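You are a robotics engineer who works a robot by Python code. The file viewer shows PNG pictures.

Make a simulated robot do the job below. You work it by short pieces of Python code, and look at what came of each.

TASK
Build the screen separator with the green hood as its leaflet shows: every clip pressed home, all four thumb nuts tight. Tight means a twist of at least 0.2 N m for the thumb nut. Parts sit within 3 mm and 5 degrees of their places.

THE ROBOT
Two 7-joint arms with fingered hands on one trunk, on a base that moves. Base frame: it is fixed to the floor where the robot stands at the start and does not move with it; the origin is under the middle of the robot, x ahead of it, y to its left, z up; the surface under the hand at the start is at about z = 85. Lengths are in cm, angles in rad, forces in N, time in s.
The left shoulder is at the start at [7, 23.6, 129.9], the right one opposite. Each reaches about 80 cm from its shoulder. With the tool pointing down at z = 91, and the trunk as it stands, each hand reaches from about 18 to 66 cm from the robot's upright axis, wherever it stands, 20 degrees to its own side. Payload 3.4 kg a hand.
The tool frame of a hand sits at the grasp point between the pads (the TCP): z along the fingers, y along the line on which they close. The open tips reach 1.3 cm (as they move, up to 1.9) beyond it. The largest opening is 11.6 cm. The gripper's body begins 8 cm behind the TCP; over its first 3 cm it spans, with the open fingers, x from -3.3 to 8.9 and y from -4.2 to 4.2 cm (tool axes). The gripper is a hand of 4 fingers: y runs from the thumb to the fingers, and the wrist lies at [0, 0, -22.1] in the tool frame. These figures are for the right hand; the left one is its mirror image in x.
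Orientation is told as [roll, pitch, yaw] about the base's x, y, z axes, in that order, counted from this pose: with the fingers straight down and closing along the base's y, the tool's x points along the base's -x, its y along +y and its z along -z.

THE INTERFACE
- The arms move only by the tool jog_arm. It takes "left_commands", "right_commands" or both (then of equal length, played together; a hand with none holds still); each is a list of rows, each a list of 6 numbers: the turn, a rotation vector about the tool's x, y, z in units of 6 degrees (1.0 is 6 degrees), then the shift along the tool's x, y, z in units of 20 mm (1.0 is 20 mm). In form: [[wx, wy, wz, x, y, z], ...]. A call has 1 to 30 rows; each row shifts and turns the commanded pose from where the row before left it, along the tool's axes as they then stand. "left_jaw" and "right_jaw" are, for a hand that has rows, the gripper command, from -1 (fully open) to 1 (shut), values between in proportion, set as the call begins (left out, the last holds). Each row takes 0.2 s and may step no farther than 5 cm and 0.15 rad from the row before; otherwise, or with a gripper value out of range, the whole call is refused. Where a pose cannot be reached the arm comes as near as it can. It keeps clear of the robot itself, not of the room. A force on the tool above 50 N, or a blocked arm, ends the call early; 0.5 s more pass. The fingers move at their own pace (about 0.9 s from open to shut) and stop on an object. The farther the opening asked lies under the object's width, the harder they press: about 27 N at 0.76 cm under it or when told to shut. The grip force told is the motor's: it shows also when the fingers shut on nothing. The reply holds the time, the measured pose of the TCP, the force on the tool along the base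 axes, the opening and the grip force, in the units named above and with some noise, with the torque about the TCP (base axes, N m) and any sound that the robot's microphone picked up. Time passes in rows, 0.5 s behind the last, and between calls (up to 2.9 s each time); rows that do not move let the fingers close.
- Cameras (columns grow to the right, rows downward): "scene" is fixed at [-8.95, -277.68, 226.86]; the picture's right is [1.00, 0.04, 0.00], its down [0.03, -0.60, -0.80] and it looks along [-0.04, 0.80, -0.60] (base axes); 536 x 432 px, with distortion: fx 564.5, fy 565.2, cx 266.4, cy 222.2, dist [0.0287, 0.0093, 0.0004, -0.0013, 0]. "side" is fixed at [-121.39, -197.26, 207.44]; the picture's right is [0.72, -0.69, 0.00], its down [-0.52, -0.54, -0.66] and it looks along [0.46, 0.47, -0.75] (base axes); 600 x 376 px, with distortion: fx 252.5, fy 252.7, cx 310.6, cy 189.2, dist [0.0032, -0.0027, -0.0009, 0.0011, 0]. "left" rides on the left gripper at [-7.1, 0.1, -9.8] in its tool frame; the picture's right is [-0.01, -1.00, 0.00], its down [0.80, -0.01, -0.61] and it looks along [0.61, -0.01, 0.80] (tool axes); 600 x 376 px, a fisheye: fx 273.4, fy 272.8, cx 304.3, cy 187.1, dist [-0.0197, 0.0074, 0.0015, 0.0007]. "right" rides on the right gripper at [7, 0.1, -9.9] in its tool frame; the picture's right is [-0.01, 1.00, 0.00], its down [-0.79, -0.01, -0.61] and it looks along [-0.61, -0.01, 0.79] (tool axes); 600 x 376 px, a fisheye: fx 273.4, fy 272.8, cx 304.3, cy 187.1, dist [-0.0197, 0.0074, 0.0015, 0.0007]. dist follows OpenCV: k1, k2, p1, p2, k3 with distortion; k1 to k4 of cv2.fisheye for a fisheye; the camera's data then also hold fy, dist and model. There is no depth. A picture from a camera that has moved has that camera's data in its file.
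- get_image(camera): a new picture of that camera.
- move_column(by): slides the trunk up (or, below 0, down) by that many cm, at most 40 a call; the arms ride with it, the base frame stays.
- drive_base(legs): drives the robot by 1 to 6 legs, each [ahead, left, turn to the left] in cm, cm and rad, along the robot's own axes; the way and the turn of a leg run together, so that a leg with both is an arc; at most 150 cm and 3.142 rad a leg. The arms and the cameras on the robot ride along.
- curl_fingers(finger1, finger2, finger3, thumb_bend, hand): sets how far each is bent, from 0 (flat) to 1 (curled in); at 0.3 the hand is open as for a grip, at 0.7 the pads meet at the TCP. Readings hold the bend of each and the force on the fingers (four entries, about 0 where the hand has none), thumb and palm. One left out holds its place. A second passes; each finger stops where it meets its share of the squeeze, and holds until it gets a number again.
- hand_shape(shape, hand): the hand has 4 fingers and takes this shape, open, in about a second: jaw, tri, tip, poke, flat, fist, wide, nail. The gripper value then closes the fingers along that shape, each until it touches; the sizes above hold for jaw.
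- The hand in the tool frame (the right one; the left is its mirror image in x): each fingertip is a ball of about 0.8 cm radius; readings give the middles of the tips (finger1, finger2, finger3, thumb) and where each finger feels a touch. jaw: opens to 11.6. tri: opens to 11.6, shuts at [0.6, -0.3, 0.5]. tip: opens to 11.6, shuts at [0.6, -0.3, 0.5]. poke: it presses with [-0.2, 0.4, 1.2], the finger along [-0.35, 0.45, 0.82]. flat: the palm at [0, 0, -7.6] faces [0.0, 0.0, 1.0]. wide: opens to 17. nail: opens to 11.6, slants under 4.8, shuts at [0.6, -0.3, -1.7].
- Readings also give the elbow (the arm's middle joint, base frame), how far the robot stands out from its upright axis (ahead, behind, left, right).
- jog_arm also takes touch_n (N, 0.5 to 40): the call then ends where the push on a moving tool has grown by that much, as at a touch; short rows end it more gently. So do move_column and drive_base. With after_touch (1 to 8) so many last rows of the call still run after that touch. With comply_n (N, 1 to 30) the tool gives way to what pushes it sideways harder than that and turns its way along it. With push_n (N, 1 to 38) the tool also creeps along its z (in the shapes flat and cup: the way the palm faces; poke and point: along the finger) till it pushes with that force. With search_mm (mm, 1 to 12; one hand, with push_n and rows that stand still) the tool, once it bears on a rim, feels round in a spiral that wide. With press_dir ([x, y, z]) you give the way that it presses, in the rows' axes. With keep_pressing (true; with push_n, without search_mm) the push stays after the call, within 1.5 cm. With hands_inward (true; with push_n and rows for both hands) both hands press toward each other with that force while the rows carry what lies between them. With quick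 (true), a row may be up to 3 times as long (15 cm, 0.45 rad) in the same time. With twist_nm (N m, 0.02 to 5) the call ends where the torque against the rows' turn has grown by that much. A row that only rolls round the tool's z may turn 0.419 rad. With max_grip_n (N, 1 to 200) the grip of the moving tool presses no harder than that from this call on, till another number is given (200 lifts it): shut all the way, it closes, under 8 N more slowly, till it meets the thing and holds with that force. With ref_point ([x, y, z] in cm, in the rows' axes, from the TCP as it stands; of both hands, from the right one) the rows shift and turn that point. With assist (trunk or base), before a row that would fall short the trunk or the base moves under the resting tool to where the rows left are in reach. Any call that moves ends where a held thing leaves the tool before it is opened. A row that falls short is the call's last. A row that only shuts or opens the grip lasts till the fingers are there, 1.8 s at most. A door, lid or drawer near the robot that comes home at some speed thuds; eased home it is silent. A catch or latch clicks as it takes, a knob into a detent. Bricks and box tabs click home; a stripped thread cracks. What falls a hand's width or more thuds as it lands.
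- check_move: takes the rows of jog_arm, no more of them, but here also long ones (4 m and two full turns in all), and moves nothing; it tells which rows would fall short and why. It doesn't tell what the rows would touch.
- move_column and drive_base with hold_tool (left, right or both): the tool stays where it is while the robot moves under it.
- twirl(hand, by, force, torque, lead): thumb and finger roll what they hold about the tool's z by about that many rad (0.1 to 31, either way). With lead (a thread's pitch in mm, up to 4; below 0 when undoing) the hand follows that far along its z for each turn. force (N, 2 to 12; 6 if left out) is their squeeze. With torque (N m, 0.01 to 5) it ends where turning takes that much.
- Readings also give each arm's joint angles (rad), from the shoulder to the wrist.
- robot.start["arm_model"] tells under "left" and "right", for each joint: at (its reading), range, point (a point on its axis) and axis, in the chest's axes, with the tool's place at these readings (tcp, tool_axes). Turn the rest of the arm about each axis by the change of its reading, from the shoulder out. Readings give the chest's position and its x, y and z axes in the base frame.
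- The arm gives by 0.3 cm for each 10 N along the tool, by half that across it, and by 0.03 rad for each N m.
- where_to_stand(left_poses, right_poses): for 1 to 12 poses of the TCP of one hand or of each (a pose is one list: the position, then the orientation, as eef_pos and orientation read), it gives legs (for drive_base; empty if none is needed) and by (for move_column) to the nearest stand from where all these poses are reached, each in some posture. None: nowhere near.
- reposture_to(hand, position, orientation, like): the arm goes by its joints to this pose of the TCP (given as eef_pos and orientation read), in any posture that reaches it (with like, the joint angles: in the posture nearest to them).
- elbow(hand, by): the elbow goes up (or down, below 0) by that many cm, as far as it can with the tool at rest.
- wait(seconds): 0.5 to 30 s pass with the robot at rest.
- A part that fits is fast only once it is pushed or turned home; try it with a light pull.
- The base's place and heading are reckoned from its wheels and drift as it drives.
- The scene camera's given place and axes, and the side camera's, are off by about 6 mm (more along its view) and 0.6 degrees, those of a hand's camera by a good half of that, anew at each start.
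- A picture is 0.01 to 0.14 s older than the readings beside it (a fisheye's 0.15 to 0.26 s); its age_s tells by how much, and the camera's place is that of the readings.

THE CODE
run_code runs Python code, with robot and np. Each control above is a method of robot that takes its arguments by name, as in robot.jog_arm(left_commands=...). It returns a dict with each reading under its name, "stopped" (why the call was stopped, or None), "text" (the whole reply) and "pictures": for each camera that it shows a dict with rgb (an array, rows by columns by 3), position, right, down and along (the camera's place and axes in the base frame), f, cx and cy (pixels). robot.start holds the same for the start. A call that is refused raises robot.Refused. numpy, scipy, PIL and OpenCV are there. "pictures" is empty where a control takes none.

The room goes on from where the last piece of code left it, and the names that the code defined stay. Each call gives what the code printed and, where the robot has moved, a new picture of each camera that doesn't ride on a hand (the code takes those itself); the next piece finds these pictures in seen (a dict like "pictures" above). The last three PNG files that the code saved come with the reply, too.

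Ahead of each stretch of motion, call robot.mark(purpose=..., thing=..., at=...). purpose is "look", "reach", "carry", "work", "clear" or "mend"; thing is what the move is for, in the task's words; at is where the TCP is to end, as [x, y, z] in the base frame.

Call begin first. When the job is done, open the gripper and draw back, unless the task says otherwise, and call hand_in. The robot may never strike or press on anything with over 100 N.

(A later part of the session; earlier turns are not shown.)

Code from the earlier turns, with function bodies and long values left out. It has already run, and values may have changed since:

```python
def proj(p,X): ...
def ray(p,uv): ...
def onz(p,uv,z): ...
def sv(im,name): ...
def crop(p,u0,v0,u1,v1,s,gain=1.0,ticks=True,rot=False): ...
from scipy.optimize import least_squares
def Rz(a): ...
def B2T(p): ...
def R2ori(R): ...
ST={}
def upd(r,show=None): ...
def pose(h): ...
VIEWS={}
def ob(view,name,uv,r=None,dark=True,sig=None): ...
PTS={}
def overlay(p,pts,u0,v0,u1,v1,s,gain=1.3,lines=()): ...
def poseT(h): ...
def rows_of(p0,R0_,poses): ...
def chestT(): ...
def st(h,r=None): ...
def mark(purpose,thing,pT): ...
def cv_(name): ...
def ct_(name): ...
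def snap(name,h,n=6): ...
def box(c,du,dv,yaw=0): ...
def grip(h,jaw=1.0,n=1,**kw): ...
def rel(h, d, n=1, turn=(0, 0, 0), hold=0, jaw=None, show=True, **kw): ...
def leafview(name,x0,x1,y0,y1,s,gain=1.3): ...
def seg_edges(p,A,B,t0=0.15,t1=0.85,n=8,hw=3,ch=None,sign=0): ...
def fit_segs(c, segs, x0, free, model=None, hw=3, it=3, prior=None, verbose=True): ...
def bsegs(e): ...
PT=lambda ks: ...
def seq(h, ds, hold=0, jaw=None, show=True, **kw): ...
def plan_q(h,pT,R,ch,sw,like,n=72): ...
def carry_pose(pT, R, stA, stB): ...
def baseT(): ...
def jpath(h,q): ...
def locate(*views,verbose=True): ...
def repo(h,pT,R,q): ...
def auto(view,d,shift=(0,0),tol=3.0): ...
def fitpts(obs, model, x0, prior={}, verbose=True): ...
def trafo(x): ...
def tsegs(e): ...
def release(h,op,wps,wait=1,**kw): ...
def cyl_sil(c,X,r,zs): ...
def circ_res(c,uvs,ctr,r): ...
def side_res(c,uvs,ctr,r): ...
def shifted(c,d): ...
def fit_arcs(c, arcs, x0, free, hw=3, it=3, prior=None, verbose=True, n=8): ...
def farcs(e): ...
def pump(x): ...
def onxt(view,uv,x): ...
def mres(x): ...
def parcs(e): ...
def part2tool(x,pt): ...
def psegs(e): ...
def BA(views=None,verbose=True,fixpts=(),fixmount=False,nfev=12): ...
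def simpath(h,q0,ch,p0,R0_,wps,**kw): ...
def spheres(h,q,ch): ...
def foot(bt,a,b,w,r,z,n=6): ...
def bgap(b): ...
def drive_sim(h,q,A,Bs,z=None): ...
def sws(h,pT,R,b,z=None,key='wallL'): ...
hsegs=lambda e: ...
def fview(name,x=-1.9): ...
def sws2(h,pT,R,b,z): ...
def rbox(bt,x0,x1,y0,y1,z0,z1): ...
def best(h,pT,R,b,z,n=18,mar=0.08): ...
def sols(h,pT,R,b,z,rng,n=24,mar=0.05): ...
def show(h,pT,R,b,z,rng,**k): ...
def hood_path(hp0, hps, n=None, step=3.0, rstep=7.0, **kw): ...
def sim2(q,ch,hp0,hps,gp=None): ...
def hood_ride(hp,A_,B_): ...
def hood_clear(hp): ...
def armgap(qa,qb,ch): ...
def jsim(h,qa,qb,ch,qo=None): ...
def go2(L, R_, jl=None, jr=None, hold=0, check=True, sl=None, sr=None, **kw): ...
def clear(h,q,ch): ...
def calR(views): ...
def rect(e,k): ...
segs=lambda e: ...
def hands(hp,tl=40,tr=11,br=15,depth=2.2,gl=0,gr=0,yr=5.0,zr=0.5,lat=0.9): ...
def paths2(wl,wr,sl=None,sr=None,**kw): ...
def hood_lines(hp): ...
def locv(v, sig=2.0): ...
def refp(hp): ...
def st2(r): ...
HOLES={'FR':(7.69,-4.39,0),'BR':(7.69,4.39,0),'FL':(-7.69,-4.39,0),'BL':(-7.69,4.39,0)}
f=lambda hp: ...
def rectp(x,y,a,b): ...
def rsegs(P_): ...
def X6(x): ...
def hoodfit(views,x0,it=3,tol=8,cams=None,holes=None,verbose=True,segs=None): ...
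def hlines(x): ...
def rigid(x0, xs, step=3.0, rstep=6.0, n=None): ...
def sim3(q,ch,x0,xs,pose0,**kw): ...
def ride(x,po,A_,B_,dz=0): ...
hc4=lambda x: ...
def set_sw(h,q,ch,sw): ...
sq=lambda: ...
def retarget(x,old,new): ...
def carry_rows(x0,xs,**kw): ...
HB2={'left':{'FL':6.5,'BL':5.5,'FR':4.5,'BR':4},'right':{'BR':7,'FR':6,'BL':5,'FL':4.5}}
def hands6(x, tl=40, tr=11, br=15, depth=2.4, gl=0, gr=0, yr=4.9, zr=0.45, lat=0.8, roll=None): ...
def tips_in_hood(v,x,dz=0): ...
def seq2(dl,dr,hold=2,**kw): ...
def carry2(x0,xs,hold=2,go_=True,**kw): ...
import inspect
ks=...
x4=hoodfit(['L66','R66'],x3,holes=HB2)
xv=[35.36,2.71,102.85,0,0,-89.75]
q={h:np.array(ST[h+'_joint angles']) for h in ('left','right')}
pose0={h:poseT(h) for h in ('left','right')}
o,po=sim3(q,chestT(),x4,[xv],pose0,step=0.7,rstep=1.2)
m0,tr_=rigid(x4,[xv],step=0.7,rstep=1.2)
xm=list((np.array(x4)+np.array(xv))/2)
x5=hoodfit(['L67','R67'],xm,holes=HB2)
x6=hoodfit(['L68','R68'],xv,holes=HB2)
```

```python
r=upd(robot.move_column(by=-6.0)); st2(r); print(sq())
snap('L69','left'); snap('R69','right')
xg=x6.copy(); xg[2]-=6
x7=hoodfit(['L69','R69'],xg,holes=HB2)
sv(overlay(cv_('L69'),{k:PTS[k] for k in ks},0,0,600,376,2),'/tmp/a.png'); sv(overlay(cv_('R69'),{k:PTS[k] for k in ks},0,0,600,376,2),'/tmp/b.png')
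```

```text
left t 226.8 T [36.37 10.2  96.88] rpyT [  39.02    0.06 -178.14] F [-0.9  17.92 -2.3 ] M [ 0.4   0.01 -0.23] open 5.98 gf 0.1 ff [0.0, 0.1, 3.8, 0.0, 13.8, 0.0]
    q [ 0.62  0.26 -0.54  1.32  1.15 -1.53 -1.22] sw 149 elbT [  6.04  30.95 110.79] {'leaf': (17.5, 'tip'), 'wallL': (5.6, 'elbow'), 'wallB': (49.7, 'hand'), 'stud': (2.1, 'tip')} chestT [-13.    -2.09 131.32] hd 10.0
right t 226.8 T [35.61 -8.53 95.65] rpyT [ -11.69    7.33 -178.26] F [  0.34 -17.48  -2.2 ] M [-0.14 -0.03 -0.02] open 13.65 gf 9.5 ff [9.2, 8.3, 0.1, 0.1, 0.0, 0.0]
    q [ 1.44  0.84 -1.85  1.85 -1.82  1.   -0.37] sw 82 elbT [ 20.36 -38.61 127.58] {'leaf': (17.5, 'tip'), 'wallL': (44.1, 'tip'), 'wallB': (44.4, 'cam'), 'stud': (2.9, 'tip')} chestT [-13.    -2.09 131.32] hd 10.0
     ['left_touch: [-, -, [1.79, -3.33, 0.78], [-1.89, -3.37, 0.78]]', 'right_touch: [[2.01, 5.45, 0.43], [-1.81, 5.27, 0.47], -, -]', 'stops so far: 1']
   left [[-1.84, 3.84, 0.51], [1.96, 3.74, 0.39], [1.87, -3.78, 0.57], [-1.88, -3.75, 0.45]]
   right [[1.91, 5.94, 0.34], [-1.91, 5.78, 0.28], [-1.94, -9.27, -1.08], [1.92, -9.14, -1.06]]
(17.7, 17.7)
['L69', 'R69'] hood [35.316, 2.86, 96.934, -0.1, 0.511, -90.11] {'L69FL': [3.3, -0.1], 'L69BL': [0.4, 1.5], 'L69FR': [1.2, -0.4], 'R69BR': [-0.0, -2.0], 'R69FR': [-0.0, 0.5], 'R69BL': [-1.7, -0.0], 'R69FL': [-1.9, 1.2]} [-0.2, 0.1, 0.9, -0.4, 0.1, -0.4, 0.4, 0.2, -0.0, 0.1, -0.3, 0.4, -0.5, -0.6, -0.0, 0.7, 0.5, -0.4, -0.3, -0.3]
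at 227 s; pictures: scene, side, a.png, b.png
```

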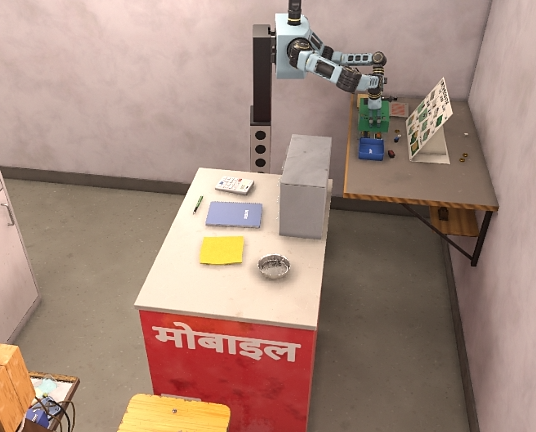

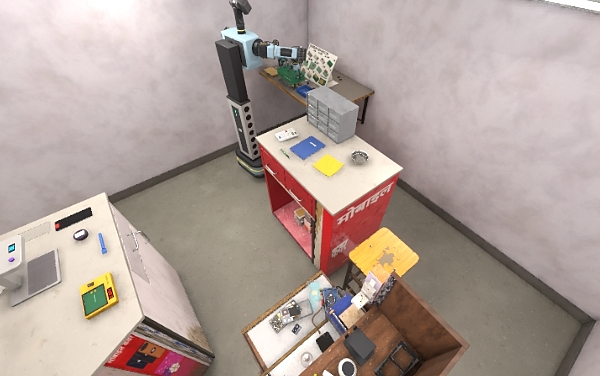

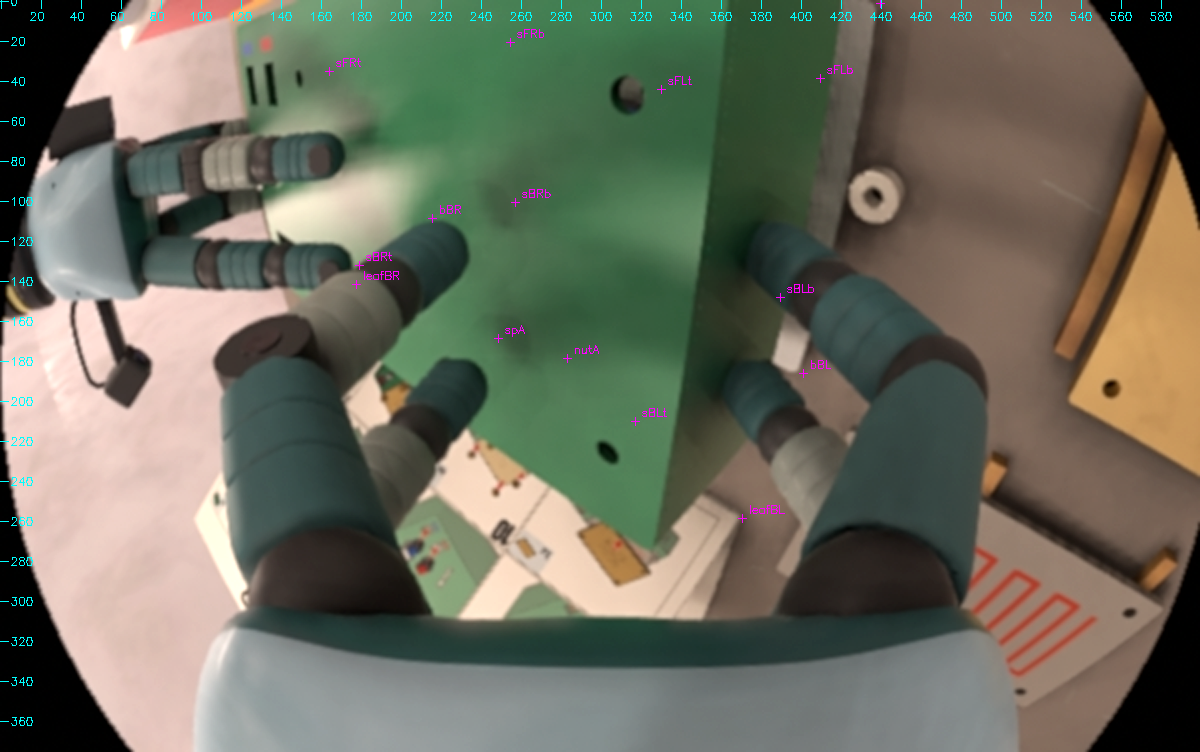

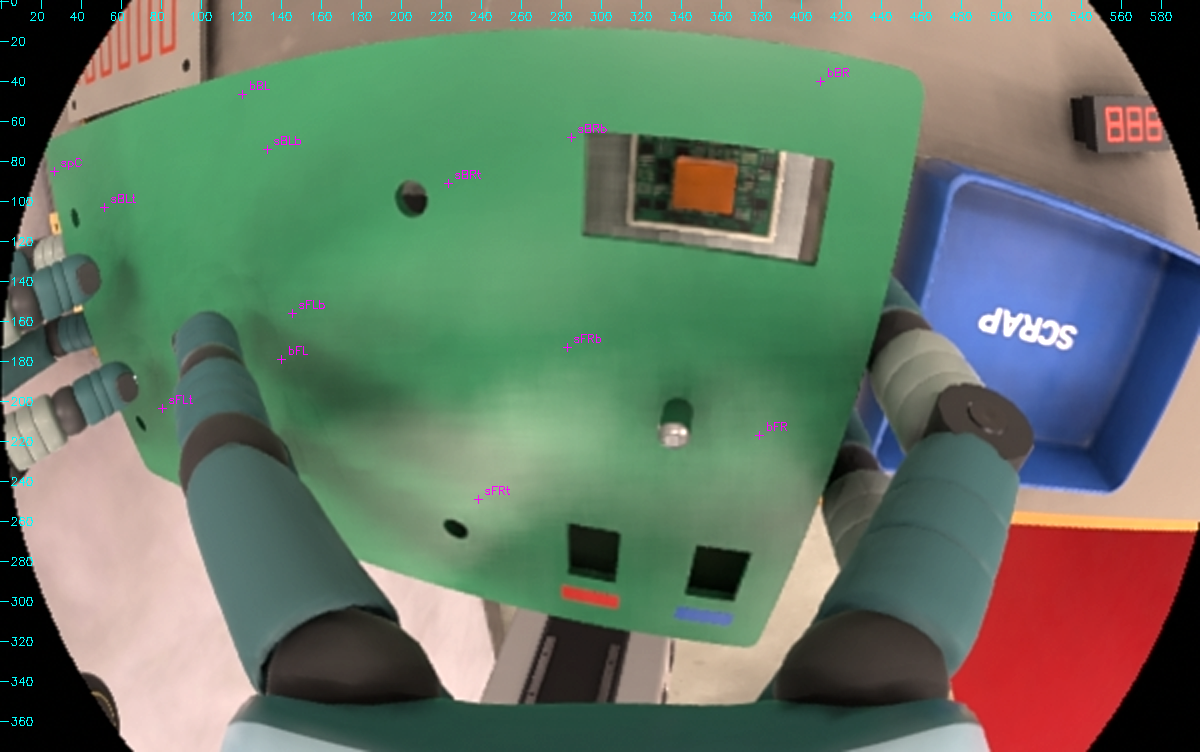

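```python
print(PT(['r1','r2','r3','r4','kBL','kBR','kFL','kFR','wBL','wBR','wFL','wFR','p1','p2','p3','p4','pn1','pn2','nip']))
allk=['r1','r2','r3','r4','kBL','kBR','kFL','kFR','wBL','wBR','wFL','wFR','bBL','bBR','bFL','bFR']
bl=[[PTS['bFL'],PTS['bBL'],PTS['bBR'],PTS['bFR'],PTS['bFL']]]
a=overlay(cv_('R69'),{k:PTS[k] for k in allk},280,55,430,140,7,gain=1.4,lines=bl)
b=overlay(cv_('R68'),{k:PTS[k] for k in allk},280,55,430,140,7,gain=1.4,lines=bl)
sv(np.vstack([a,b]),'/tmp/a.png')
a=overlay(cv_('L69'),{k:PTS[k] for k in allk},370,0,470,200,5,gain=1.6,lines=bl)
b=overlay(cv_('L68'),{k:PTS[k] for k in allk+['sFLb']},380,0,480,200,5,gain=1.6,lines=bl)
sv(np.hstack([a,b]),'/tmp/b.png')
```

```text
{'r1': array([81.26, 11.15, 86.76]), 'r2': array([79.6 , 11.14, 86.74]), 'r3': array([79.58, 13.2 , 86.72]), 'r4': array([81.26, 13.2 , 86.74]), 'kBL': array([34.41, -7.38, 86.09]), 'kBR': array([ 34.45, -12.49,  86.1 ]), 'kFL': array([29.91, -7.4 , 86.17]), 'kFR': array([ 29.96, -12.52,  86.1 ]), 'wBL': array([40.74, -7.32, 86.32]), 'wBR': array([ 40.76, -12.6 ,  86.13]), 'wFL': array([36.83, -7.34, 86.19]), 'wFR': array([ 36.86, -12.6 ,  86.14]), 'p1': array([82.26,  9.71, 85.04]), 'p2': array([78.65,  9.65, 85.14]), 'p3': array([78.65, 14.66, 85.13]), 'p4': array([82.21, 14.71, 85.1 ]), 'pn1': array([82.  , -9.65, 89.54]), 'pn2': array([ 80.32, -10.31,  89.54]), 'nip': array([35.37, -1.6 , 86.39])}
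at 227 s; pictures: a.png, b.png
```

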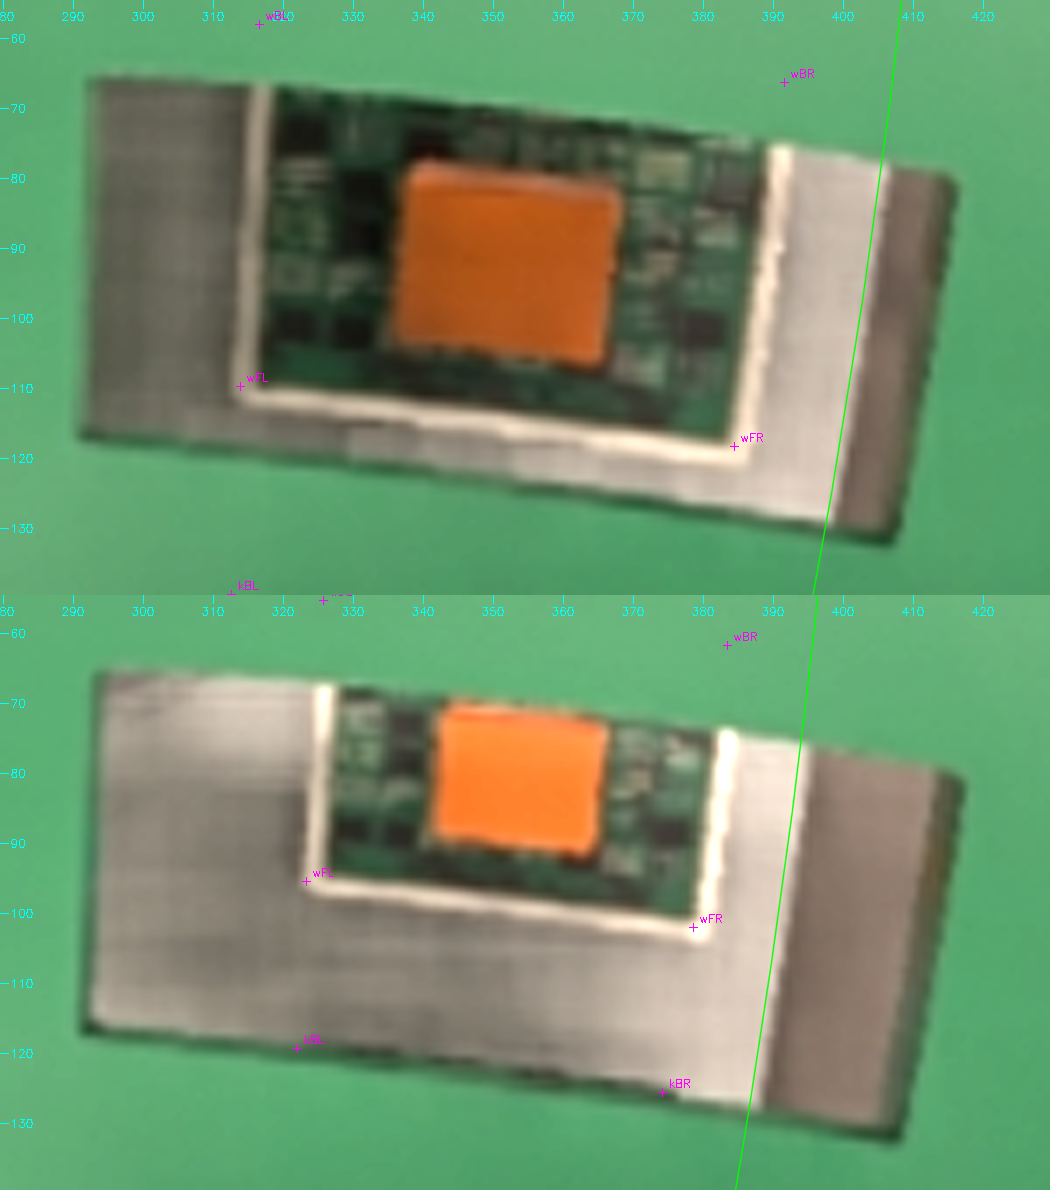

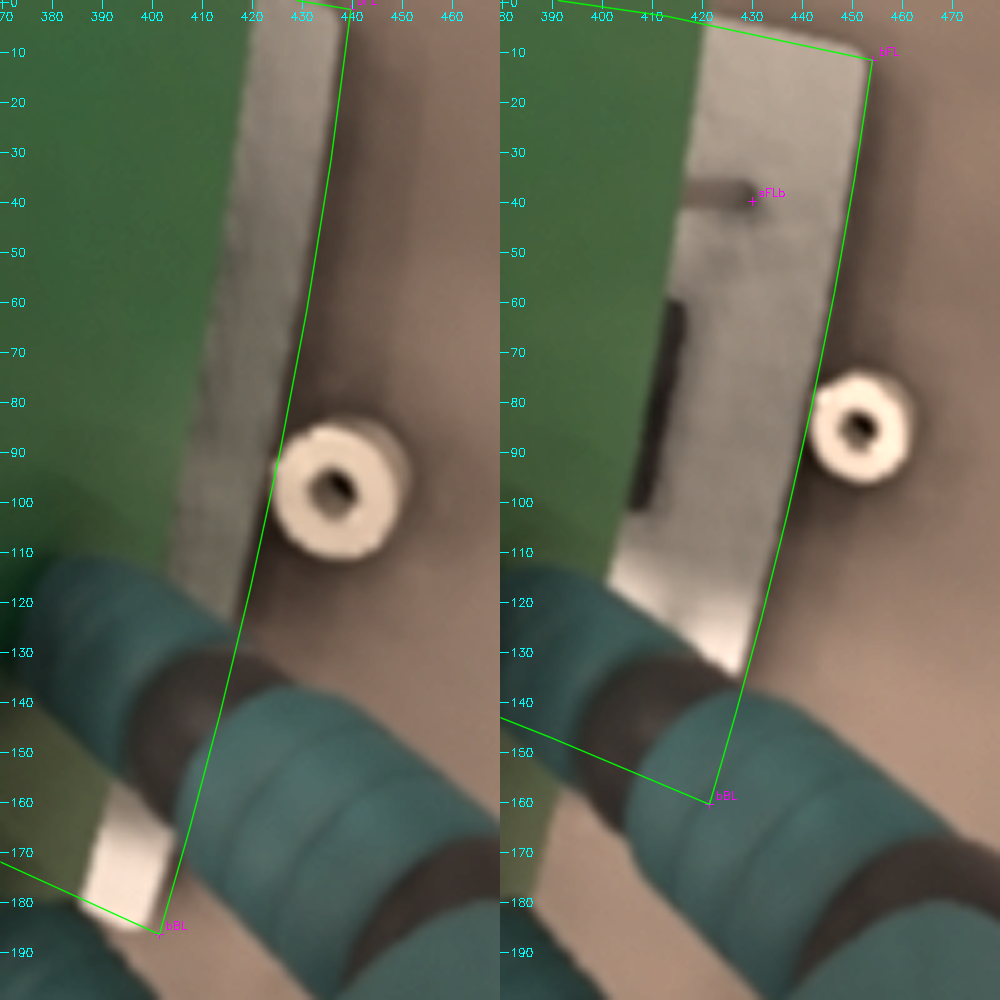

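```python
ob('R69','wFL',(314.7,111.0),sig=.5); ob('R69','wFR',(385.0,119.7),sig=.5)
ob('R68','wFL',(324.7,96.3),sig=.5); ob('R68','wFR',(379.7,102.7),sig=.5)
ob('L68','sFLb',(428.7,38.0),sig=.6); ob('L68','bFL',(453.5,9.5),sig=1.0)
ob('L69','bBL',(399.3,187.3),sig=1.0)
# spacer spB as a new landmark seen in three left views
for v,uv in (('L66',(536,271)),('L67',(530,173)),('L68',(451.5,85.3)),('L69',(436.2,98))):
    print(v,B2T(onz(cv_(v),uv,86.28)))
for v in ('R68','R69','L68','L69'): locv(v)
HB3={'left':{'BL':5.5,'FR':4.5},'right':{'FR':6,'BL':5,'FL':4.5}}
for vs,x0 in ((['L68','R68'],x6),(['L68'],x6),(['R68'],x6),(['L69','R69'],x7),(['L69'],x7),(['R69'],x7)):
    x0=np.array(x0); x0[3:5]=0
    hoodfit(vs,x0,holes=HB3)
```

```text
L66 [34.43 13.25 86.28]
L67 [34.43 13.2  86.28]
L68 [34.3  13.16 86.28]
L69 [34.43 13.1  86.28]
R68 ve [0.069, 0.111, 0.013, 0.0, -0.0, -0.0] res [[-0.2, -0.1], [0.1, 0.0]] tool [ 35.73  -8.47 101.64] [ -11.66    7.34 -178.29]
R69 ve [0.102, 0.046, 0.0, 0.0, -0.0, 0.0] res [[-0.1, 0.0], [0.1, -0.1]] tool [35.77 -8.46 95.67] [ -11.73    7.32 -178.27]
L68 ve [0.138, 0.08, -0.031, 0.0, -0.0, -0.0] res [[0.3, 0.1], [-0.5, 0.2]] tool [ 36.32  10.28 102.65] [  38.96   -0.02 -178.06]
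L69 ve [-0.064, 0.1, -0.074, 0.0, 0.0, 0.0] res [[0.6, -0.2]] tool [36.23 10.26 96.74] [  38.98   -0.01 -178.16]
['L68', 'R68'] hood [35.385, 2.925, 102.8, 0.368, -0.086, -90.086] {'L68BL': [0.3, 0.9], 'L68FR': [-0.2, 0.5], 'R68FR': [0.2, -0.2], 'R68BL': [0.3, -0.1], 'R68FL': [0.1, 0.0]} [0.4, -0.4, -0.4, -1.3, 0.0, -0.2, -0.6, -0.2, -0.4, 0.1, -0.1, 0.3, -0.4, -0.3, -0.2, 0.2, 0.6, -0.0, -0.3, -0.0]
['L68'] hood [35.266, 2.952, 102.837, 0.121, 0.566, -89.528] {'L68BL': [0.2, 0.1], 'L68FR': [0.0, -0.1]} [0.0, 0.0, -0.2]
['R68'] hood [35.398, 2.924, 102.825, 0.405, -0.053, -90.091] {'R68FR': [0.0, -0.1], 'R68BL': [-0.0, -0.2], 'R68FL': [-0.2, 0.1]} [-1.2, -0.1, -0.1, -0.6, -0.2, -0.3, 0.2, -0.2, 0.3, -0.3, -0.4, -0.2, 0.4, 0.7, 0.2, -0.0, 0.2]
['L69', 'R69'] hood [35.337, 2.941, 96.818, 0.613, -0.025, -90.159] {'L69BL': [0.9, 2.1], 'L69FR': [1.6, 0.6], 'R69FR': [0.4, 0.2], 'R69BL': [-0.1, 0.3], 'R69FL': [0.2, 0.2]} [0.1, 0.2, 0.8, -0.3, -0.4, -1.0, 1.6, -0.2, -0.1, 0.3, -0.7, -0.1, -0.1, -0.1, -0.7, 0.7, -0.1, -0.7, -0.5, 0.2]
['L69'] hood [35.113, 2.951, 96.963, 0.328, 0.457, -89.167] {'L69BL': [0.1, 0.2], 'L69FR': [-0.0, -0.1]} [-0.1, 0.1, -0.2]
['R69'] hood [35.383, 2.954, 96.831, 0.415, -0.128, -89.962] {'R69FR': [-0.0, -0.2], 'R69BL': [-0.1, -0.1], 'R69FL': [0.0, 0.1]} [-1.1, 0.1, -0.5, 0.5, -0.3, -0.3, 0.4, -0.3, 0.1, -0.3, -0.2, -0.4, 0.6, 0.3, -0.2, -0.2, 0.1]
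at 227 s; pictures: none, as the robot has not moved
```

```python
xa=[35.36,2.94,96.83,0.4,-0.08,-90.05]; xb=[35.34,2.71,96.0,0,0,-89.75]
r=carry2(xa,[xb],n=3,hold=3)
snap('L70','left'); snap('R70','right')
def holecrop(v,x,nms,w=14,s=14,gain=1.6):
    R,t=X6(x); c=ct_(v); out=[]
    for nm in nms:
        uv=proj(c,R@np.array(HOLES[nm])+t); u0,v0=int(uv[0])-w,int(uv[1])-w
        a=np.linspace(0,2*np.pi,13); ring=np.array(HOLES[nm])+.325*np.c_[np.cos(a),np.sin(a),0*a]
        st_=B2T(PTS['s'+nm+'t']); ring2=st_+.25*np.c_[np.cos(a),np.sin(a),0*a]
        out.append(np.vstack([crop(c,u0,v0,u0+2*w,v0+2*w,s,gain),overlay(c,{},u0,v0,u0+2*w,v0+2*w,s,gain,lines=[ring@R.T+t,ring2])]))
    return np.hstack(out)
print(ct_('R70').keys())
x8=hoodfit(['L70','R70'],xb,holes=HB3)
sv(np.hstack([holecrop('L70',x8,['FL','BL']),holecrop('R70',x8,['BR','FR'])]),'/tmp/a.png')
```

```text
rows 4
left t 228.5 T [36.23 10.07 95.95] rpyT [  38.85    0.06 -178.09] F [-0.18 19.51 -2.3 ] M [ 0.44  0.   -0.21] open 6.0 gf 0.0 ff [0.1, 0.1, 4.4, 0.0, 14.0, 0.0]
    q [ 0.61  0.25 -0.55  1.31  1.15 -1.51 -1.23] sw 149 elbT [  5.74  30.76 110.9 ] {'leaf': (17.2, 'tip'), 'wallL': (5.8, 'elbow'), 'wallB': (49.8, 'hand'), 'stud': (2.0, 'tip')} chestT [-12.99  -2.1  131.32] hd 10.0
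right t 228.5 T [35.76 -8.79 94.75] rpyT [ -11.97    6.99 -177.97] F [  0.68 -17.74  -2.  ] M [-0.2  -0.01 -0.06] open 13.65 gf 9.9 ff [9.3, 9.0, 0.0, 0.0, 0.0, 0.0]
    q [ 1.42  0.84 -1.85  1.83 -1.82  0.98 -0.39] sw 82 elbT [ 20.52 -39.13 127.55] {'leaf': (17.0, 'tip'), 'wallL': (44.3, 'tip'), 'wallB': (44.3, 'cam'), 'stud': (2.7, 'tip')} chestT [-12.99  -2.1  131.32] hd 10.0
     ['left_mean force: [1.32, 18.33, -2.44]', 'left_touch: [-, -, [1.83, -3.4, 0.69], [-1.95, -3.37, 0.73]]', 'right_mean force: [-1.24, -18.41, -2.24]', 'right_touch: [[1.9, 5.4, 0.38], [-1.73, 5.32, 0.37], -, -]', "left joints allow a turn about the tool's z of: [1.745, -4.538]", "right joints allow a turn about the tool's z of: [3.491, -2.618]", 'stops so far: 1']
   left [[-1.84, 3.84, 0.51], [1.96, 3.74, 0.39], [1.87, -3.78, 0.57], [-1.88, -3.75, 0.45]] exp [36.31  9.97 96.05]
   right [[1.91, 5.94, 0.34], [-1.91, 5.78, 0.28], [-1.94, -9.27, -1.08], [1.92, -9.14, -1.06]] exp [35.64 -8.76 94.8 ]
(18.6, 18.3)
dict_keys(['position', 'right', 'down', 'along', 'f', 'cx', 'cy', 'fy', 'dist', 'model', 'age_s', 'rgb'])
['L70', 'R70'] hood [35.345, 2.699, 96.044, -0.045, 0.202, -89.569] {'L70BL': [0.3, -0.4], 'L70FR': [0.1, 0.4], 'R70FR': [1.3, -0.4], 'R70BL': [-1.0, -0.0], 'R70FL': [-0.9, 0.3]} [-0.1, -0.2, 0.3, -1.1, 0.1, -0.4, -0.9, -0.4, -0.2, 0.1, -0.2, 0.2, -0.4, -0.2, -0.2, 0.4, 0.6, 0.3, 0.6, -0.0]
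at 229 s; pictures: scene, side, a.png
```

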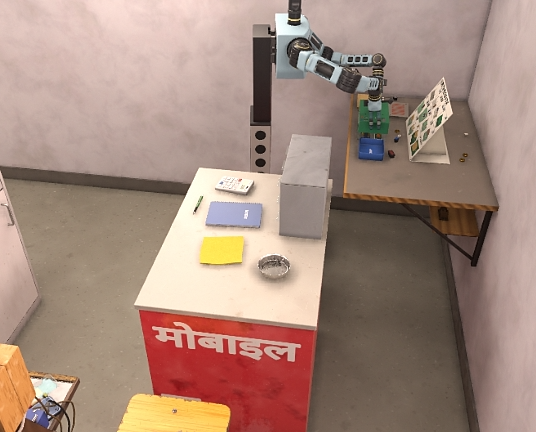

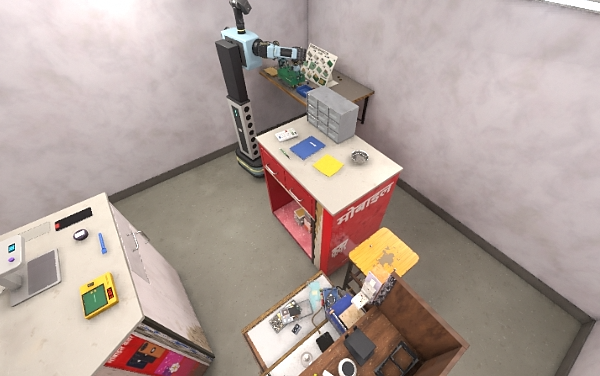

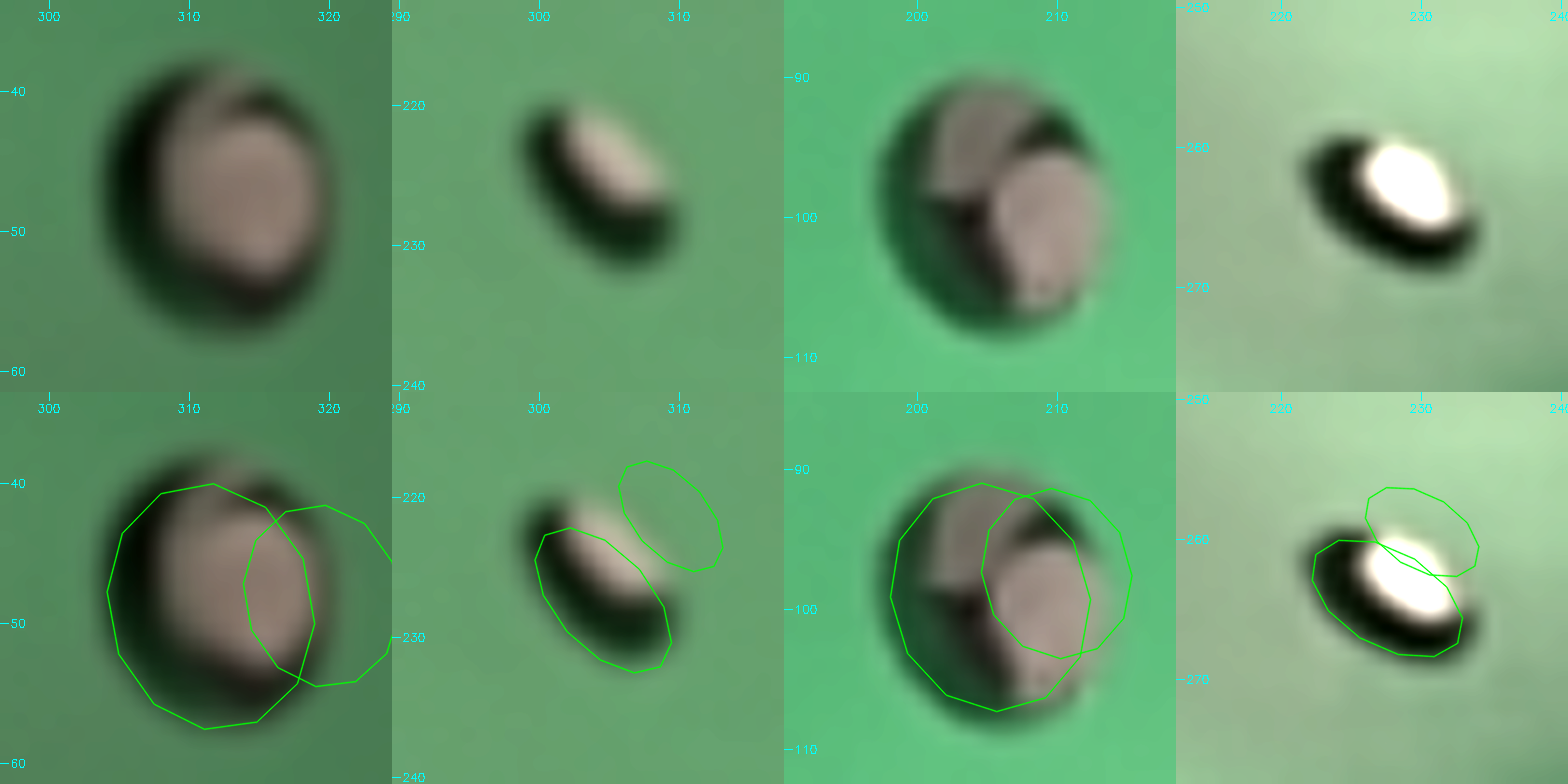

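```python
from scipy.ndimage import map_coordinates
def rim(v,c0,rx,ang,sign,ch=None,rr=(0.3,1.6),n=60):
    im=VIEWS[v]['p']['rgb'].astype(float); g=im.mean(2) if ch is None else im@np.array(ch); out=[]
    for a in np.radians(ang):
        s=np.linspace(rr[0]*rx,rr[1]*rx,n); xs=c0[0]+s*np.cos(a); ys=c0[1]+s*np.sin(a); p=map_coordinates(g,[ys,xs],order=3); d=np.gradient(p)*sign; i=d.argmax(); out.append((xs[i],ys[i]))
    return np.array(out)
G=[-1,1.5,-0.5]
OB={}
OB['FL']=('L70',rim('L70',(312.2,47.8),9,np.arange(0,360,20),1,G,(0.7,1.3)),rim('L70',(314.8,47.5),5.5,[90,110,130,250,270,290],-1,None,(0.6,1.4)))
OB['BR']=('R70',rim('R70',(205.3,99),8.7,np.arange(0,360,20),1,G,(0.7,1.3)),rim('R70',(210,101),5.3,[110,130,150,170,190,250,270],-1,None,(0.6,1.4)))
OB['BL']=('L70',rim('L70',(304.3,226),5,np.arange(0,360,20),1,G,(0.5,1.6)),rim('L70',(306.3,223.3),2.6,[80,100,120,140,160,180,200],-1,None,(0.4,1.9)))
OB['FR']=('R70',rim('R70',(228,264),5,np.arange(0,360,20),1,[0,1,0],(0.6,1.5)),rim('R70',(229.5,262.3),3,[60,80,100,120,140,160,180,200],-1,None,(0.4,1.7)))
def onplane(c,uv,z):
    d=ray(c,uv); return c['position']+d*(z-c['position'][2])/d[2]
def circ(P,r=None):
    f=lambda y:np.hypot(P[:,0]-y[0],P[:,1]-y[1])-(r or y[2]); s=least_squares(f,np.r_[P.mean(0)[:2],.3],loss='soft_l1',f_scale=.02); return s.x
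for d in (0.2,0.3,0.4,0.5):
    o=[]
    for k,(v,H_,S_) in OB.items():
        c=ct_(v); hc=circ(np.array([onplane(c,u,96.0) for u in H_])); P_=np.array([onplane(c,u,96.0-d) for u in S_])
        f=lambda y:np.hypot(P_[:,0]-y[0],P_[:,1]-y[1])-.23; sc=least_squares(f,hc[:2]).x
        o.append((k,round(hc[2],2),np.round(sc-hc[:2],2).tolist()))
    print(d,o)
```

```text
0.2 [('FL', np.float64(0.35), [0.03, 0.03]), ('BR', np.float64(0.36), [-0.12, -0.12]), ('BL', np.float64(0.36), [0.02, -0.11]), ('FR', np.float64(0.4), [-0.14, -0.0])]
0.3 [('FL', np.float64(0.35), [0.05, -0.05]), ('BR', np.float64(0.36), [-0.15, -0.05]), ('BL', np.float64(0.36), [0.15, -0.18]), ('FR', np.float64(0.4), [-0.26, 0.06])]
0.4 [('FL', np.float64(0.35), [0.07, -0.13]), ('BR', np.float64(0.36), [-0.17, 0.01]), ('BL', np.float64(0.36), [0.29, -0.26]), ('FR', np.float64(0.4), [-0.38, 0.12])]
0.5 [('FL', np.float64(0.35), [0.09, -0.21]), ('BR', np.float64(0.36), [-0.19, 0.07]), ('BL', np.float64(0.36), [0.42, -0.33]), ('FR', np.float64(0.4), [-0.51, 0.18])]
at 229 s; pictures: none, as the robot has not moved
```

```python
xa=np.array([35.34,2.71,96.0,0,0,-89.6]); xb=xa+[-0.05,-0.05,0,0,0,-0.6]; xc=xb+[0,0,-0.4,0,0,0]
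m0,_=rigid(xa,[xb],n=1); ps={}
for h in ('left','right'):
    p0_,R0=poseT(h); dR=Rz(np.radians(-0.6)); o=xa[:3]
    p1=o+dR@(p0_-o)+[-0.05,-0.05,0]
    ps[h]=[(p1,dR@R0),(p1,dR@R0),(p1+[0,0,-.15],dR@R0),(p1+[0,0,-.3],dR@R0),(p1+[0,0,-.4],dR@R0)]
r=go2(ps['left'],ps['right'],hold=3); print(sq())
snap('L71','left'); snap('R71','right')
sv(np.hstack([holecrop('L71',xc,['FL','BL']),holecrop('R71',xc,['BR','FR'])]),'/tmp/a.png')
```

```text
right hand would fall short: row 1, 2, 3, 4, 5, 6, 7 (row 1: joint 5 at its end (1 is at the shoulder); short by 0.1 cm and 2.321 rad; another posture of the arm reaches the last pose; with assist the robot looks for a place from which the rows are in reach)
left fingertips at the last pose, as now bent (base frame): [[34.4, 2.6, 94.3], [38.1, 2.0, 94.8], [39.3, 9.3, 96.1], [35.6, 10.0, 95.7]]
right fingertips at the last pose, as now bent (base frame): [[31.1, -11.9, 100.1], [34.8, -12.7, 100.5], [37.3, -11.2, 85.7], [33.6, -10.3, 85.2]]
Traceback (most recent call last):
  File "code187", line 8, in <module>
    r=go2(ps['left'],ps['right'],hold=3); print(sq())
  File "code140", line 11, in go2
    if 'every row is in reach' not in c['text'] or 'short' in c['text']: print(c['text']); raise RuntimeError('unreachable')
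                                                                                           ^^^^^^^^^^^^^^^^^^^^^^^^^^^^^^^^^
RuntimeError: unreachable
at 229 s; pictures: scene, side
```

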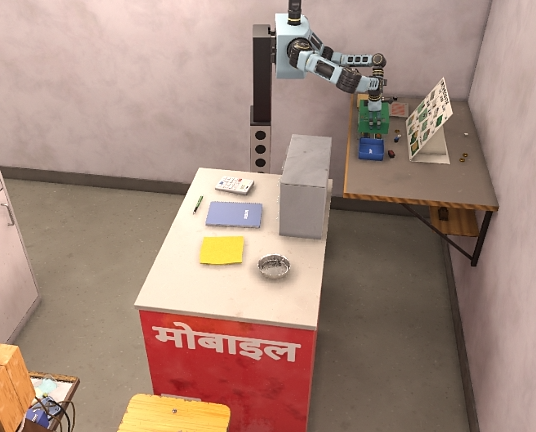

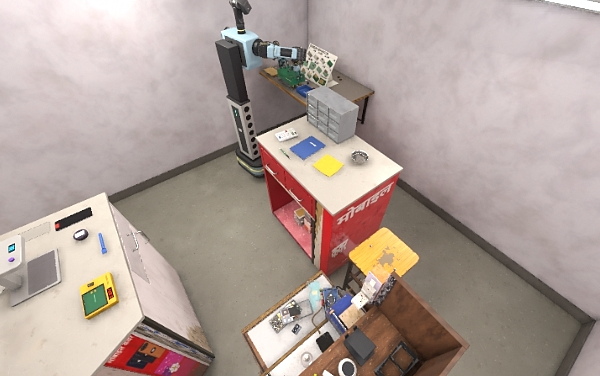

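```python
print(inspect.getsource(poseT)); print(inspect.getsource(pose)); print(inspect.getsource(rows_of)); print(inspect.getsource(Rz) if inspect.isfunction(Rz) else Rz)
for h in ('left','right'):
    p0_,R0=poseT(h); print(np.round(rows_of(p0_,R0,ps[h]),3))
```

```text
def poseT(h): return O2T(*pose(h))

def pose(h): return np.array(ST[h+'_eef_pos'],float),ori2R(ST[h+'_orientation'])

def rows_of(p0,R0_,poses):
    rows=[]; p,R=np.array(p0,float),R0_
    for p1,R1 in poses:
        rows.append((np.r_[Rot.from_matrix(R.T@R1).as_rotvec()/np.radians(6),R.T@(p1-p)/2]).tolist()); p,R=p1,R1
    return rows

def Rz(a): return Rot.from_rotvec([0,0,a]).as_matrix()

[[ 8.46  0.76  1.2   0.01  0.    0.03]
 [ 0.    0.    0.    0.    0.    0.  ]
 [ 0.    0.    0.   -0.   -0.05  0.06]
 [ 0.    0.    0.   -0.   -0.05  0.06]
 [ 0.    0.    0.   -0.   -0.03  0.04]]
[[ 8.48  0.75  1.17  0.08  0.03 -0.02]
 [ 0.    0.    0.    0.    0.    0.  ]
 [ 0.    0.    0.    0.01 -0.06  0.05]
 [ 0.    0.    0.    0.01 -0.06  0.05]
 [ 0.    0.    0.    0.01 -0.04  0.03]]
at 229 s; pictures: none, as the robot has not moved
```

```python
# list globals that helper functions rely on (non-callables)
import types,dis
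used={}
def names(co):
    s=set(i.argval for i in dis.get_instructions(co) if i.opname=='LOAD_GLOBAL')
    for c_ in co.co_consts:
        if isinstance(c_,types.CodeType): s|=names(c_)
    return s
g_=globals()
for k_,f_ in list(g_.items()):
    if isinstance(f_,types.FunctionType) and f_.__globals__ is g_:
        for n_ in names(f_.__code__):
            if n_ in g_ and not callable(g_[n_]) and not isinstance(g_[n_],types.ModuleType): used.setdefault(n_,[]).append(k_)
print({k_:v_[:5] for k_,v_ in used.items()})
```

```text
{'robot': ['grab', 'drive', 'go', 'mark', 'grip'], 'AM': ['fk_chest', 'fk'], 'TH': ['T2B', 'B2T', 'chT', 'sols', 'best'], 'R0': ['ori2R', 'R2ori', 'Rdown'], '_A': ['fk'], '_P': ['fk'], 'LIM': ['ik', 'aik', 'simq', 'sim2', 'sim3'], 'FING': ['spheres'], 'STUDS': ['clear'], 'LEAF': ['best', 'hood_clear', '_clear0'], 'WALLV': ['best', 'hood_clear', '_clear0'], '_E0': ['aik'], '_T0': ['aik'], '_F0': ['aik'], 'S': ['st'], 'ST': ['st', 'upd', 'chest', 'pose', 'leg_to'], 'LOG': ['upd'], 'OBS': ['addview', 'ob', 'BA', 'snap', 'auto'], 'VIEWS': ['addview', 'ob', 'cv_', 'BA', 'snap'], 'SERR': ['cv_', 'BA', 'leg_to', 'drive', 'se_'], 'VERR': ['cv_', 'BA', 'snap', 'toolT', 'calR'], 'MERR': ['cv_', 'BA', 'ct_', 'cl_', 'calR'], 'STALE': ['BA'], 'TIPOBS': ['BA', 'calR'], 'VSIG': ['BA', 'calR', 'locv'], 'ZPRI': ['BA'], 'PTS': ['BA', 'showpts', 'auto', 'leafview', 'PT'], 'EXTRA': ['BA'], 'CUR': ['leg_to', 'drive', 'se_', 'snap'], 'CMD': ['go'], 'PAIRS': ['snap'], 'NOM': ['fuse', 'mount'], 'u': ['mres'], 'c35': ['mres'], 'ax': ['mres'], 'xp': ['mres'], 'v': ['mres'], 'c34': ['mres'], 'P_': ['f'], 'BIN': ['bgap'], 'GP': ['sim2'], 'WALLU': ['_clear0'], 'SEG_R': ['hoodfit'], 'HOLES': ['hoodfit', 'hlines', 'holecrop'], 'HB': ['hoodfit'], 'SEG_L': ['hoodfit'], 'MID': ['rigid']}
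at 229 s; pictures: none, as the robot has not moved
```

```python
R0=np.diag([-1.,1.,-1.])
for h in ('left','right'): print(poseT(h)[0],np.degrees(R2ori(poseT(h)[1])))
def nudge2(o,dxy,dyaw,dzs,hold=3,**kw):
    ps={}
    for h in ('left','right'):
        p_,Rh=poseT(h); dR=Rz(np.radians(dyaw)); o_=np.array(o,float); p1=o_+dR@(p_-o_)+[dxy[0],dxy[1],0]
        ps[h]=[(p1+[0,0,dz],dR@Rh) for dz in dzs]
        rw=np.array(rows_of(p_,Rh,ps[h])); assert np.abs(rw[:,:3]).max()<0.5 and np.abs(rw[:,3:]).max()<0.5
    r=go2(ps['left'],ps['right'],hold=hold,**kw); print(sq()); return r
r=nudge2(xa[:3],(-0.05,-0.05),-0.6,[0,0,-.15,-.3,-.4])
snap('L71','left'); snap('R71','right')
sv(np.hstack([holecrop('L71',xc,['FL','BL']),holecrop('R71',xc,['BR','FR'])]),'/tmp/a.png')
```

```text
[36.23 10.07 95.95] [  38.85    0.06 -178.09]
[35.76 -8.79 94.75] [ -11.97    6.99 -177.97]
left t 230.5 T [36.19  9.8  95.53] rpyT [  38.62   -0.11 -178.66] F [-0.49 17.87 -2.1 ] M [ 0.46 -0.04 -0.2 ] open 5.89 gf 0.0 ff [0.1, 0.0, 4.0, 0.1, 13.8, 0.0]
    q [ 0.62  0.25 -0.56  1.29  1.15 -1.51 -1.25] sw 149 elbT [  5.91  30.57 111.06] {'leaf': (17.0, 'tip'), 'wallL': (6.0, 'elbow'), 'wallB': (49.7, 'hand'), 'stud': (1.9, 'tip')} chestT [-12.99  -2.1  131.32] hd 10.0
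right t 230.5 T [35.56 -8.96 94.45] rpyT [ -11.69    6.65 -178.77] F [  0.14 -16.6   -1.8 ] M [-0.14  0.02 -0.05] open 13.62 gf 8.6 ff [8.9, 9.1, 0.0, 0.0, 0.0, 0.1]
    q [ 1.41  0.84 -1.86  1.83 -1.83  0.98 -0.37] sw 82 elbT [ 20.51 -38.99 127.31] {'leaf': (17.1, 'tip'), 'wallL': (44.4, 'tip'), 'wallB': (44.4, 'cam'), 'stud': (2.5, 'tip')} chestT [-12.99  -2.1  131.32] hd 10.0
     ['left_mean force: [1.65, 17.94, -2.33]', 'left_touch: [-, -, [1.81, -3.27, 0.72], [-1.94, -3.39, 0.6]]', 'right_mean force: [-1.16, -17.71, -2.02]', 'right_touch: [[1.93, 5.31, 0.38], [-1.86, 5.25, 0.37], -, -]', "left joints allow a turn about the tool's z of: [1.745, -4.538]", "right joints allow a turn about the tool's z of: [3.491, -2.618]", 'stops so far: 1']
(18.0, 18.0)
at 231 s; pictures: scene, side, a.png
```

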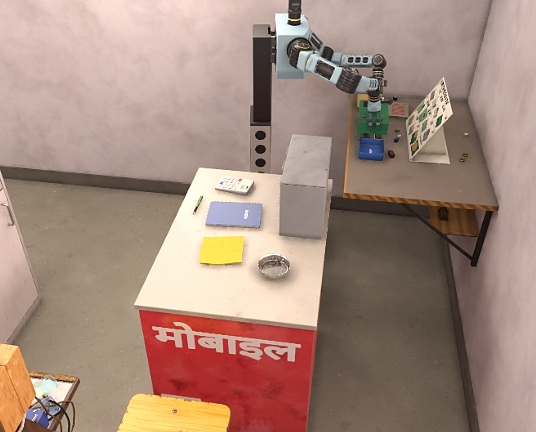

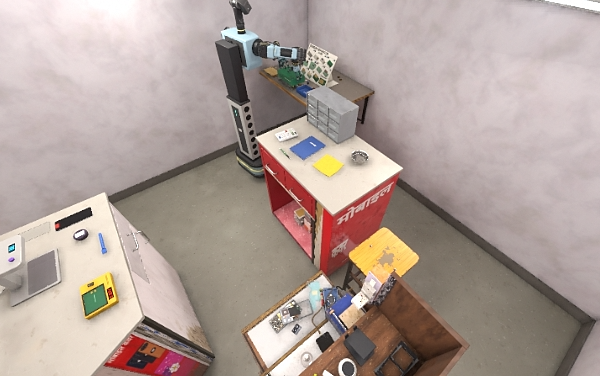

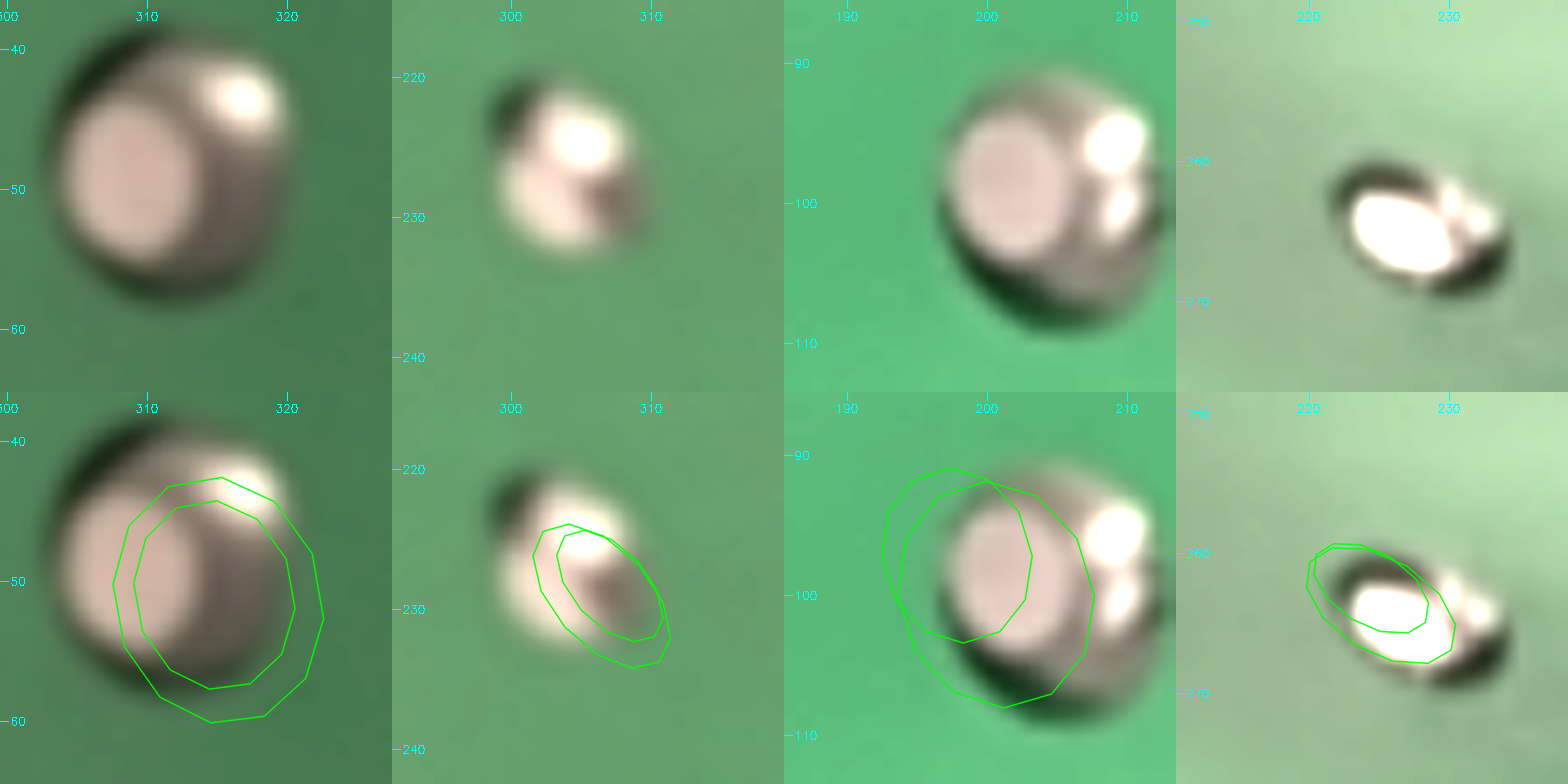

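```python
ch=chestT()
for h in ('left','right'):
    print(h,clear(h,np.array(ST[h+'_joint angles']),(ch[0],ch[1],ch[2]-3.7,ch[3])))
r=upd(robot.move_column(by=-2.9)); st2(r); print(sq())
r=upd(robot.wait(seconds=0.5)); st('left'); st('right',r)
snap('L72','left'); snap('R72','right')
sv(overlay(cv_('L72'),{k:PTS[k] for k in ks},0,0,600,376,2),'/tmp/a.png'); sv(overlay(cv_('R72'),{k:PTS[k] for k in ks},0,0,600,376,2),'/tmp/b.png')
```

```text
left {'leaf': (15.7, 'tip'), 'wallL': (6.0, 'elbow'), 'wallB': (49.7, 'hand'), 'stud': (1.9, 'tip')}
right {'leaf': (15.8, 'tip'), 'wallL': (44.4, 'tip'), 'wallB': (44.4, 'cam'), 'stud': (0.7, 'knuckle')}
left t 231.6 T [36.21  9.89 92.56] rpyT [  38.67   -0.11 -178.72] F [-0.85 18.33 -0.8 ] M [ 0.43  0.03 -0.18] open 6.03 gf 0.1 ff [0.0, 0.0, 4.1, 0.0, 13.7, 0.0]
    q [ 0.62  0.25 -0.56  1.29  1.14 -1.51 -1.25] sw 149 elbT [  5.8   30.72 108.01] {'leaf': (15.9, 'tip'), 'wallL': (5.9, 'elbow'), 'wallB': (49.7, 'hand'), 'stud': (1.9, 'tip')} chestT [-13.    -2.03 128.46] hd 10.0
right t 231.6 T [35.47 -8.84 91.32] rpyT [ -11.69    6.76 -178.77] F [  1.96 -17.49  -1.4 ] M [-0.15  0.01  0.  ] open 13.62 gf 8.8 ff [8.9, 8.7, 0.0, 0.1, 0.0, 0.0]
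    q [ 1.42  0.84 -1.86  1.83 -1.83  0.97 -0.36] sw 81 elbT [ 20.43 -39.05 124.38] {'leaf': (16.1, 'tip'), 'wallL': (44.3, 'tip'), 'wallB': (44.5, 'cam'), 'stud': (0.9, 'knuckle')} chestT [-13.    -2.03 128.46] hd 10.0
     ['left_touch: [-, -, [1.84, -3.28, 0.9], [-1.8, -3.43, 0.8]]', 'right_touch: [[1.84, 5.29, 0.42], [-1.75, 5.32, 0.38], -, -]', 'stops so far: 1']
   left [[-1.84, 3.84, 0.51], [1.96, 3.74, 0.39], [1.87, -3.78, 0.57], [-1.75, -3.78, 0.48]]
   right [[1.91, 5.94, 0.34], [-1.91, 5.78, 0.28], [-1.94, -9.27, -1.08], [1.92, -9.14, -1.06]]
(17.8, 17.7)
left t 232.1 T [36.23  9.88 92.52] rpyT [  38.67   -0.06 -178.66] F [ 0.33 17.76 -2.  ] M [ 0.47  0.02 -0.17] open 6.03 gf 0.1 ff [0.0, 0.1, 4.4, 0.0, 13.7, 0.0]
    q [ 0.62  0.25 -0.56  1.29  1.14 -1.51 -1.25] sw 149 elbT [  5.8   30.72 108.01] {'leaf': (15.8, 'tip'), 'wallL': (6.0, 'elbow'), 'wallB': (49.6, 'hand'), 'stud': (1.9, 'tip')} chestT [-12.96  -2.05 128.46] hd 10.0
right t 232.1 T [35.49 -8.85 91.27] rpyT [ -11.69    6.76 -178.66] F [  1.65 -18.33  -1.7 ] M [-0.15 -0.05  0.02] open 13.62 gf 8.4 ff [8.8, 8.9, 0.1, 0.0, 0.0, 0.0]
    q [ 1.41  0.84 -1.86  1.83 -1.83  0.97 -0.36] sw 81 elbT [ 20.43 -39.05 124.38] {'leaf': (16.0, 'tip'), 'wallL': (44.4, 'tip'), 'wallB': (44.5, 'cam'), 'stud': (0.9, 'knuckle')} chestT [-12.96  -2.05 128.46] hd 10.0
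     ['left_mean force: [1.72, 17.88, -2.05]', 'left_touch: [-, -, [1.81, -3.49, 0.92], [-1.91, -3.39, 0.77]]', 'right_mean force: [-1.09, -17.75, -2.2]', 'right_touch: [[1.91, 5.35, 0.36], [-1.84, 5.24, 0.37], -, -]', 'stops so far: 1']
at 232 s; pictures: scene, side, a.png, b.png
```

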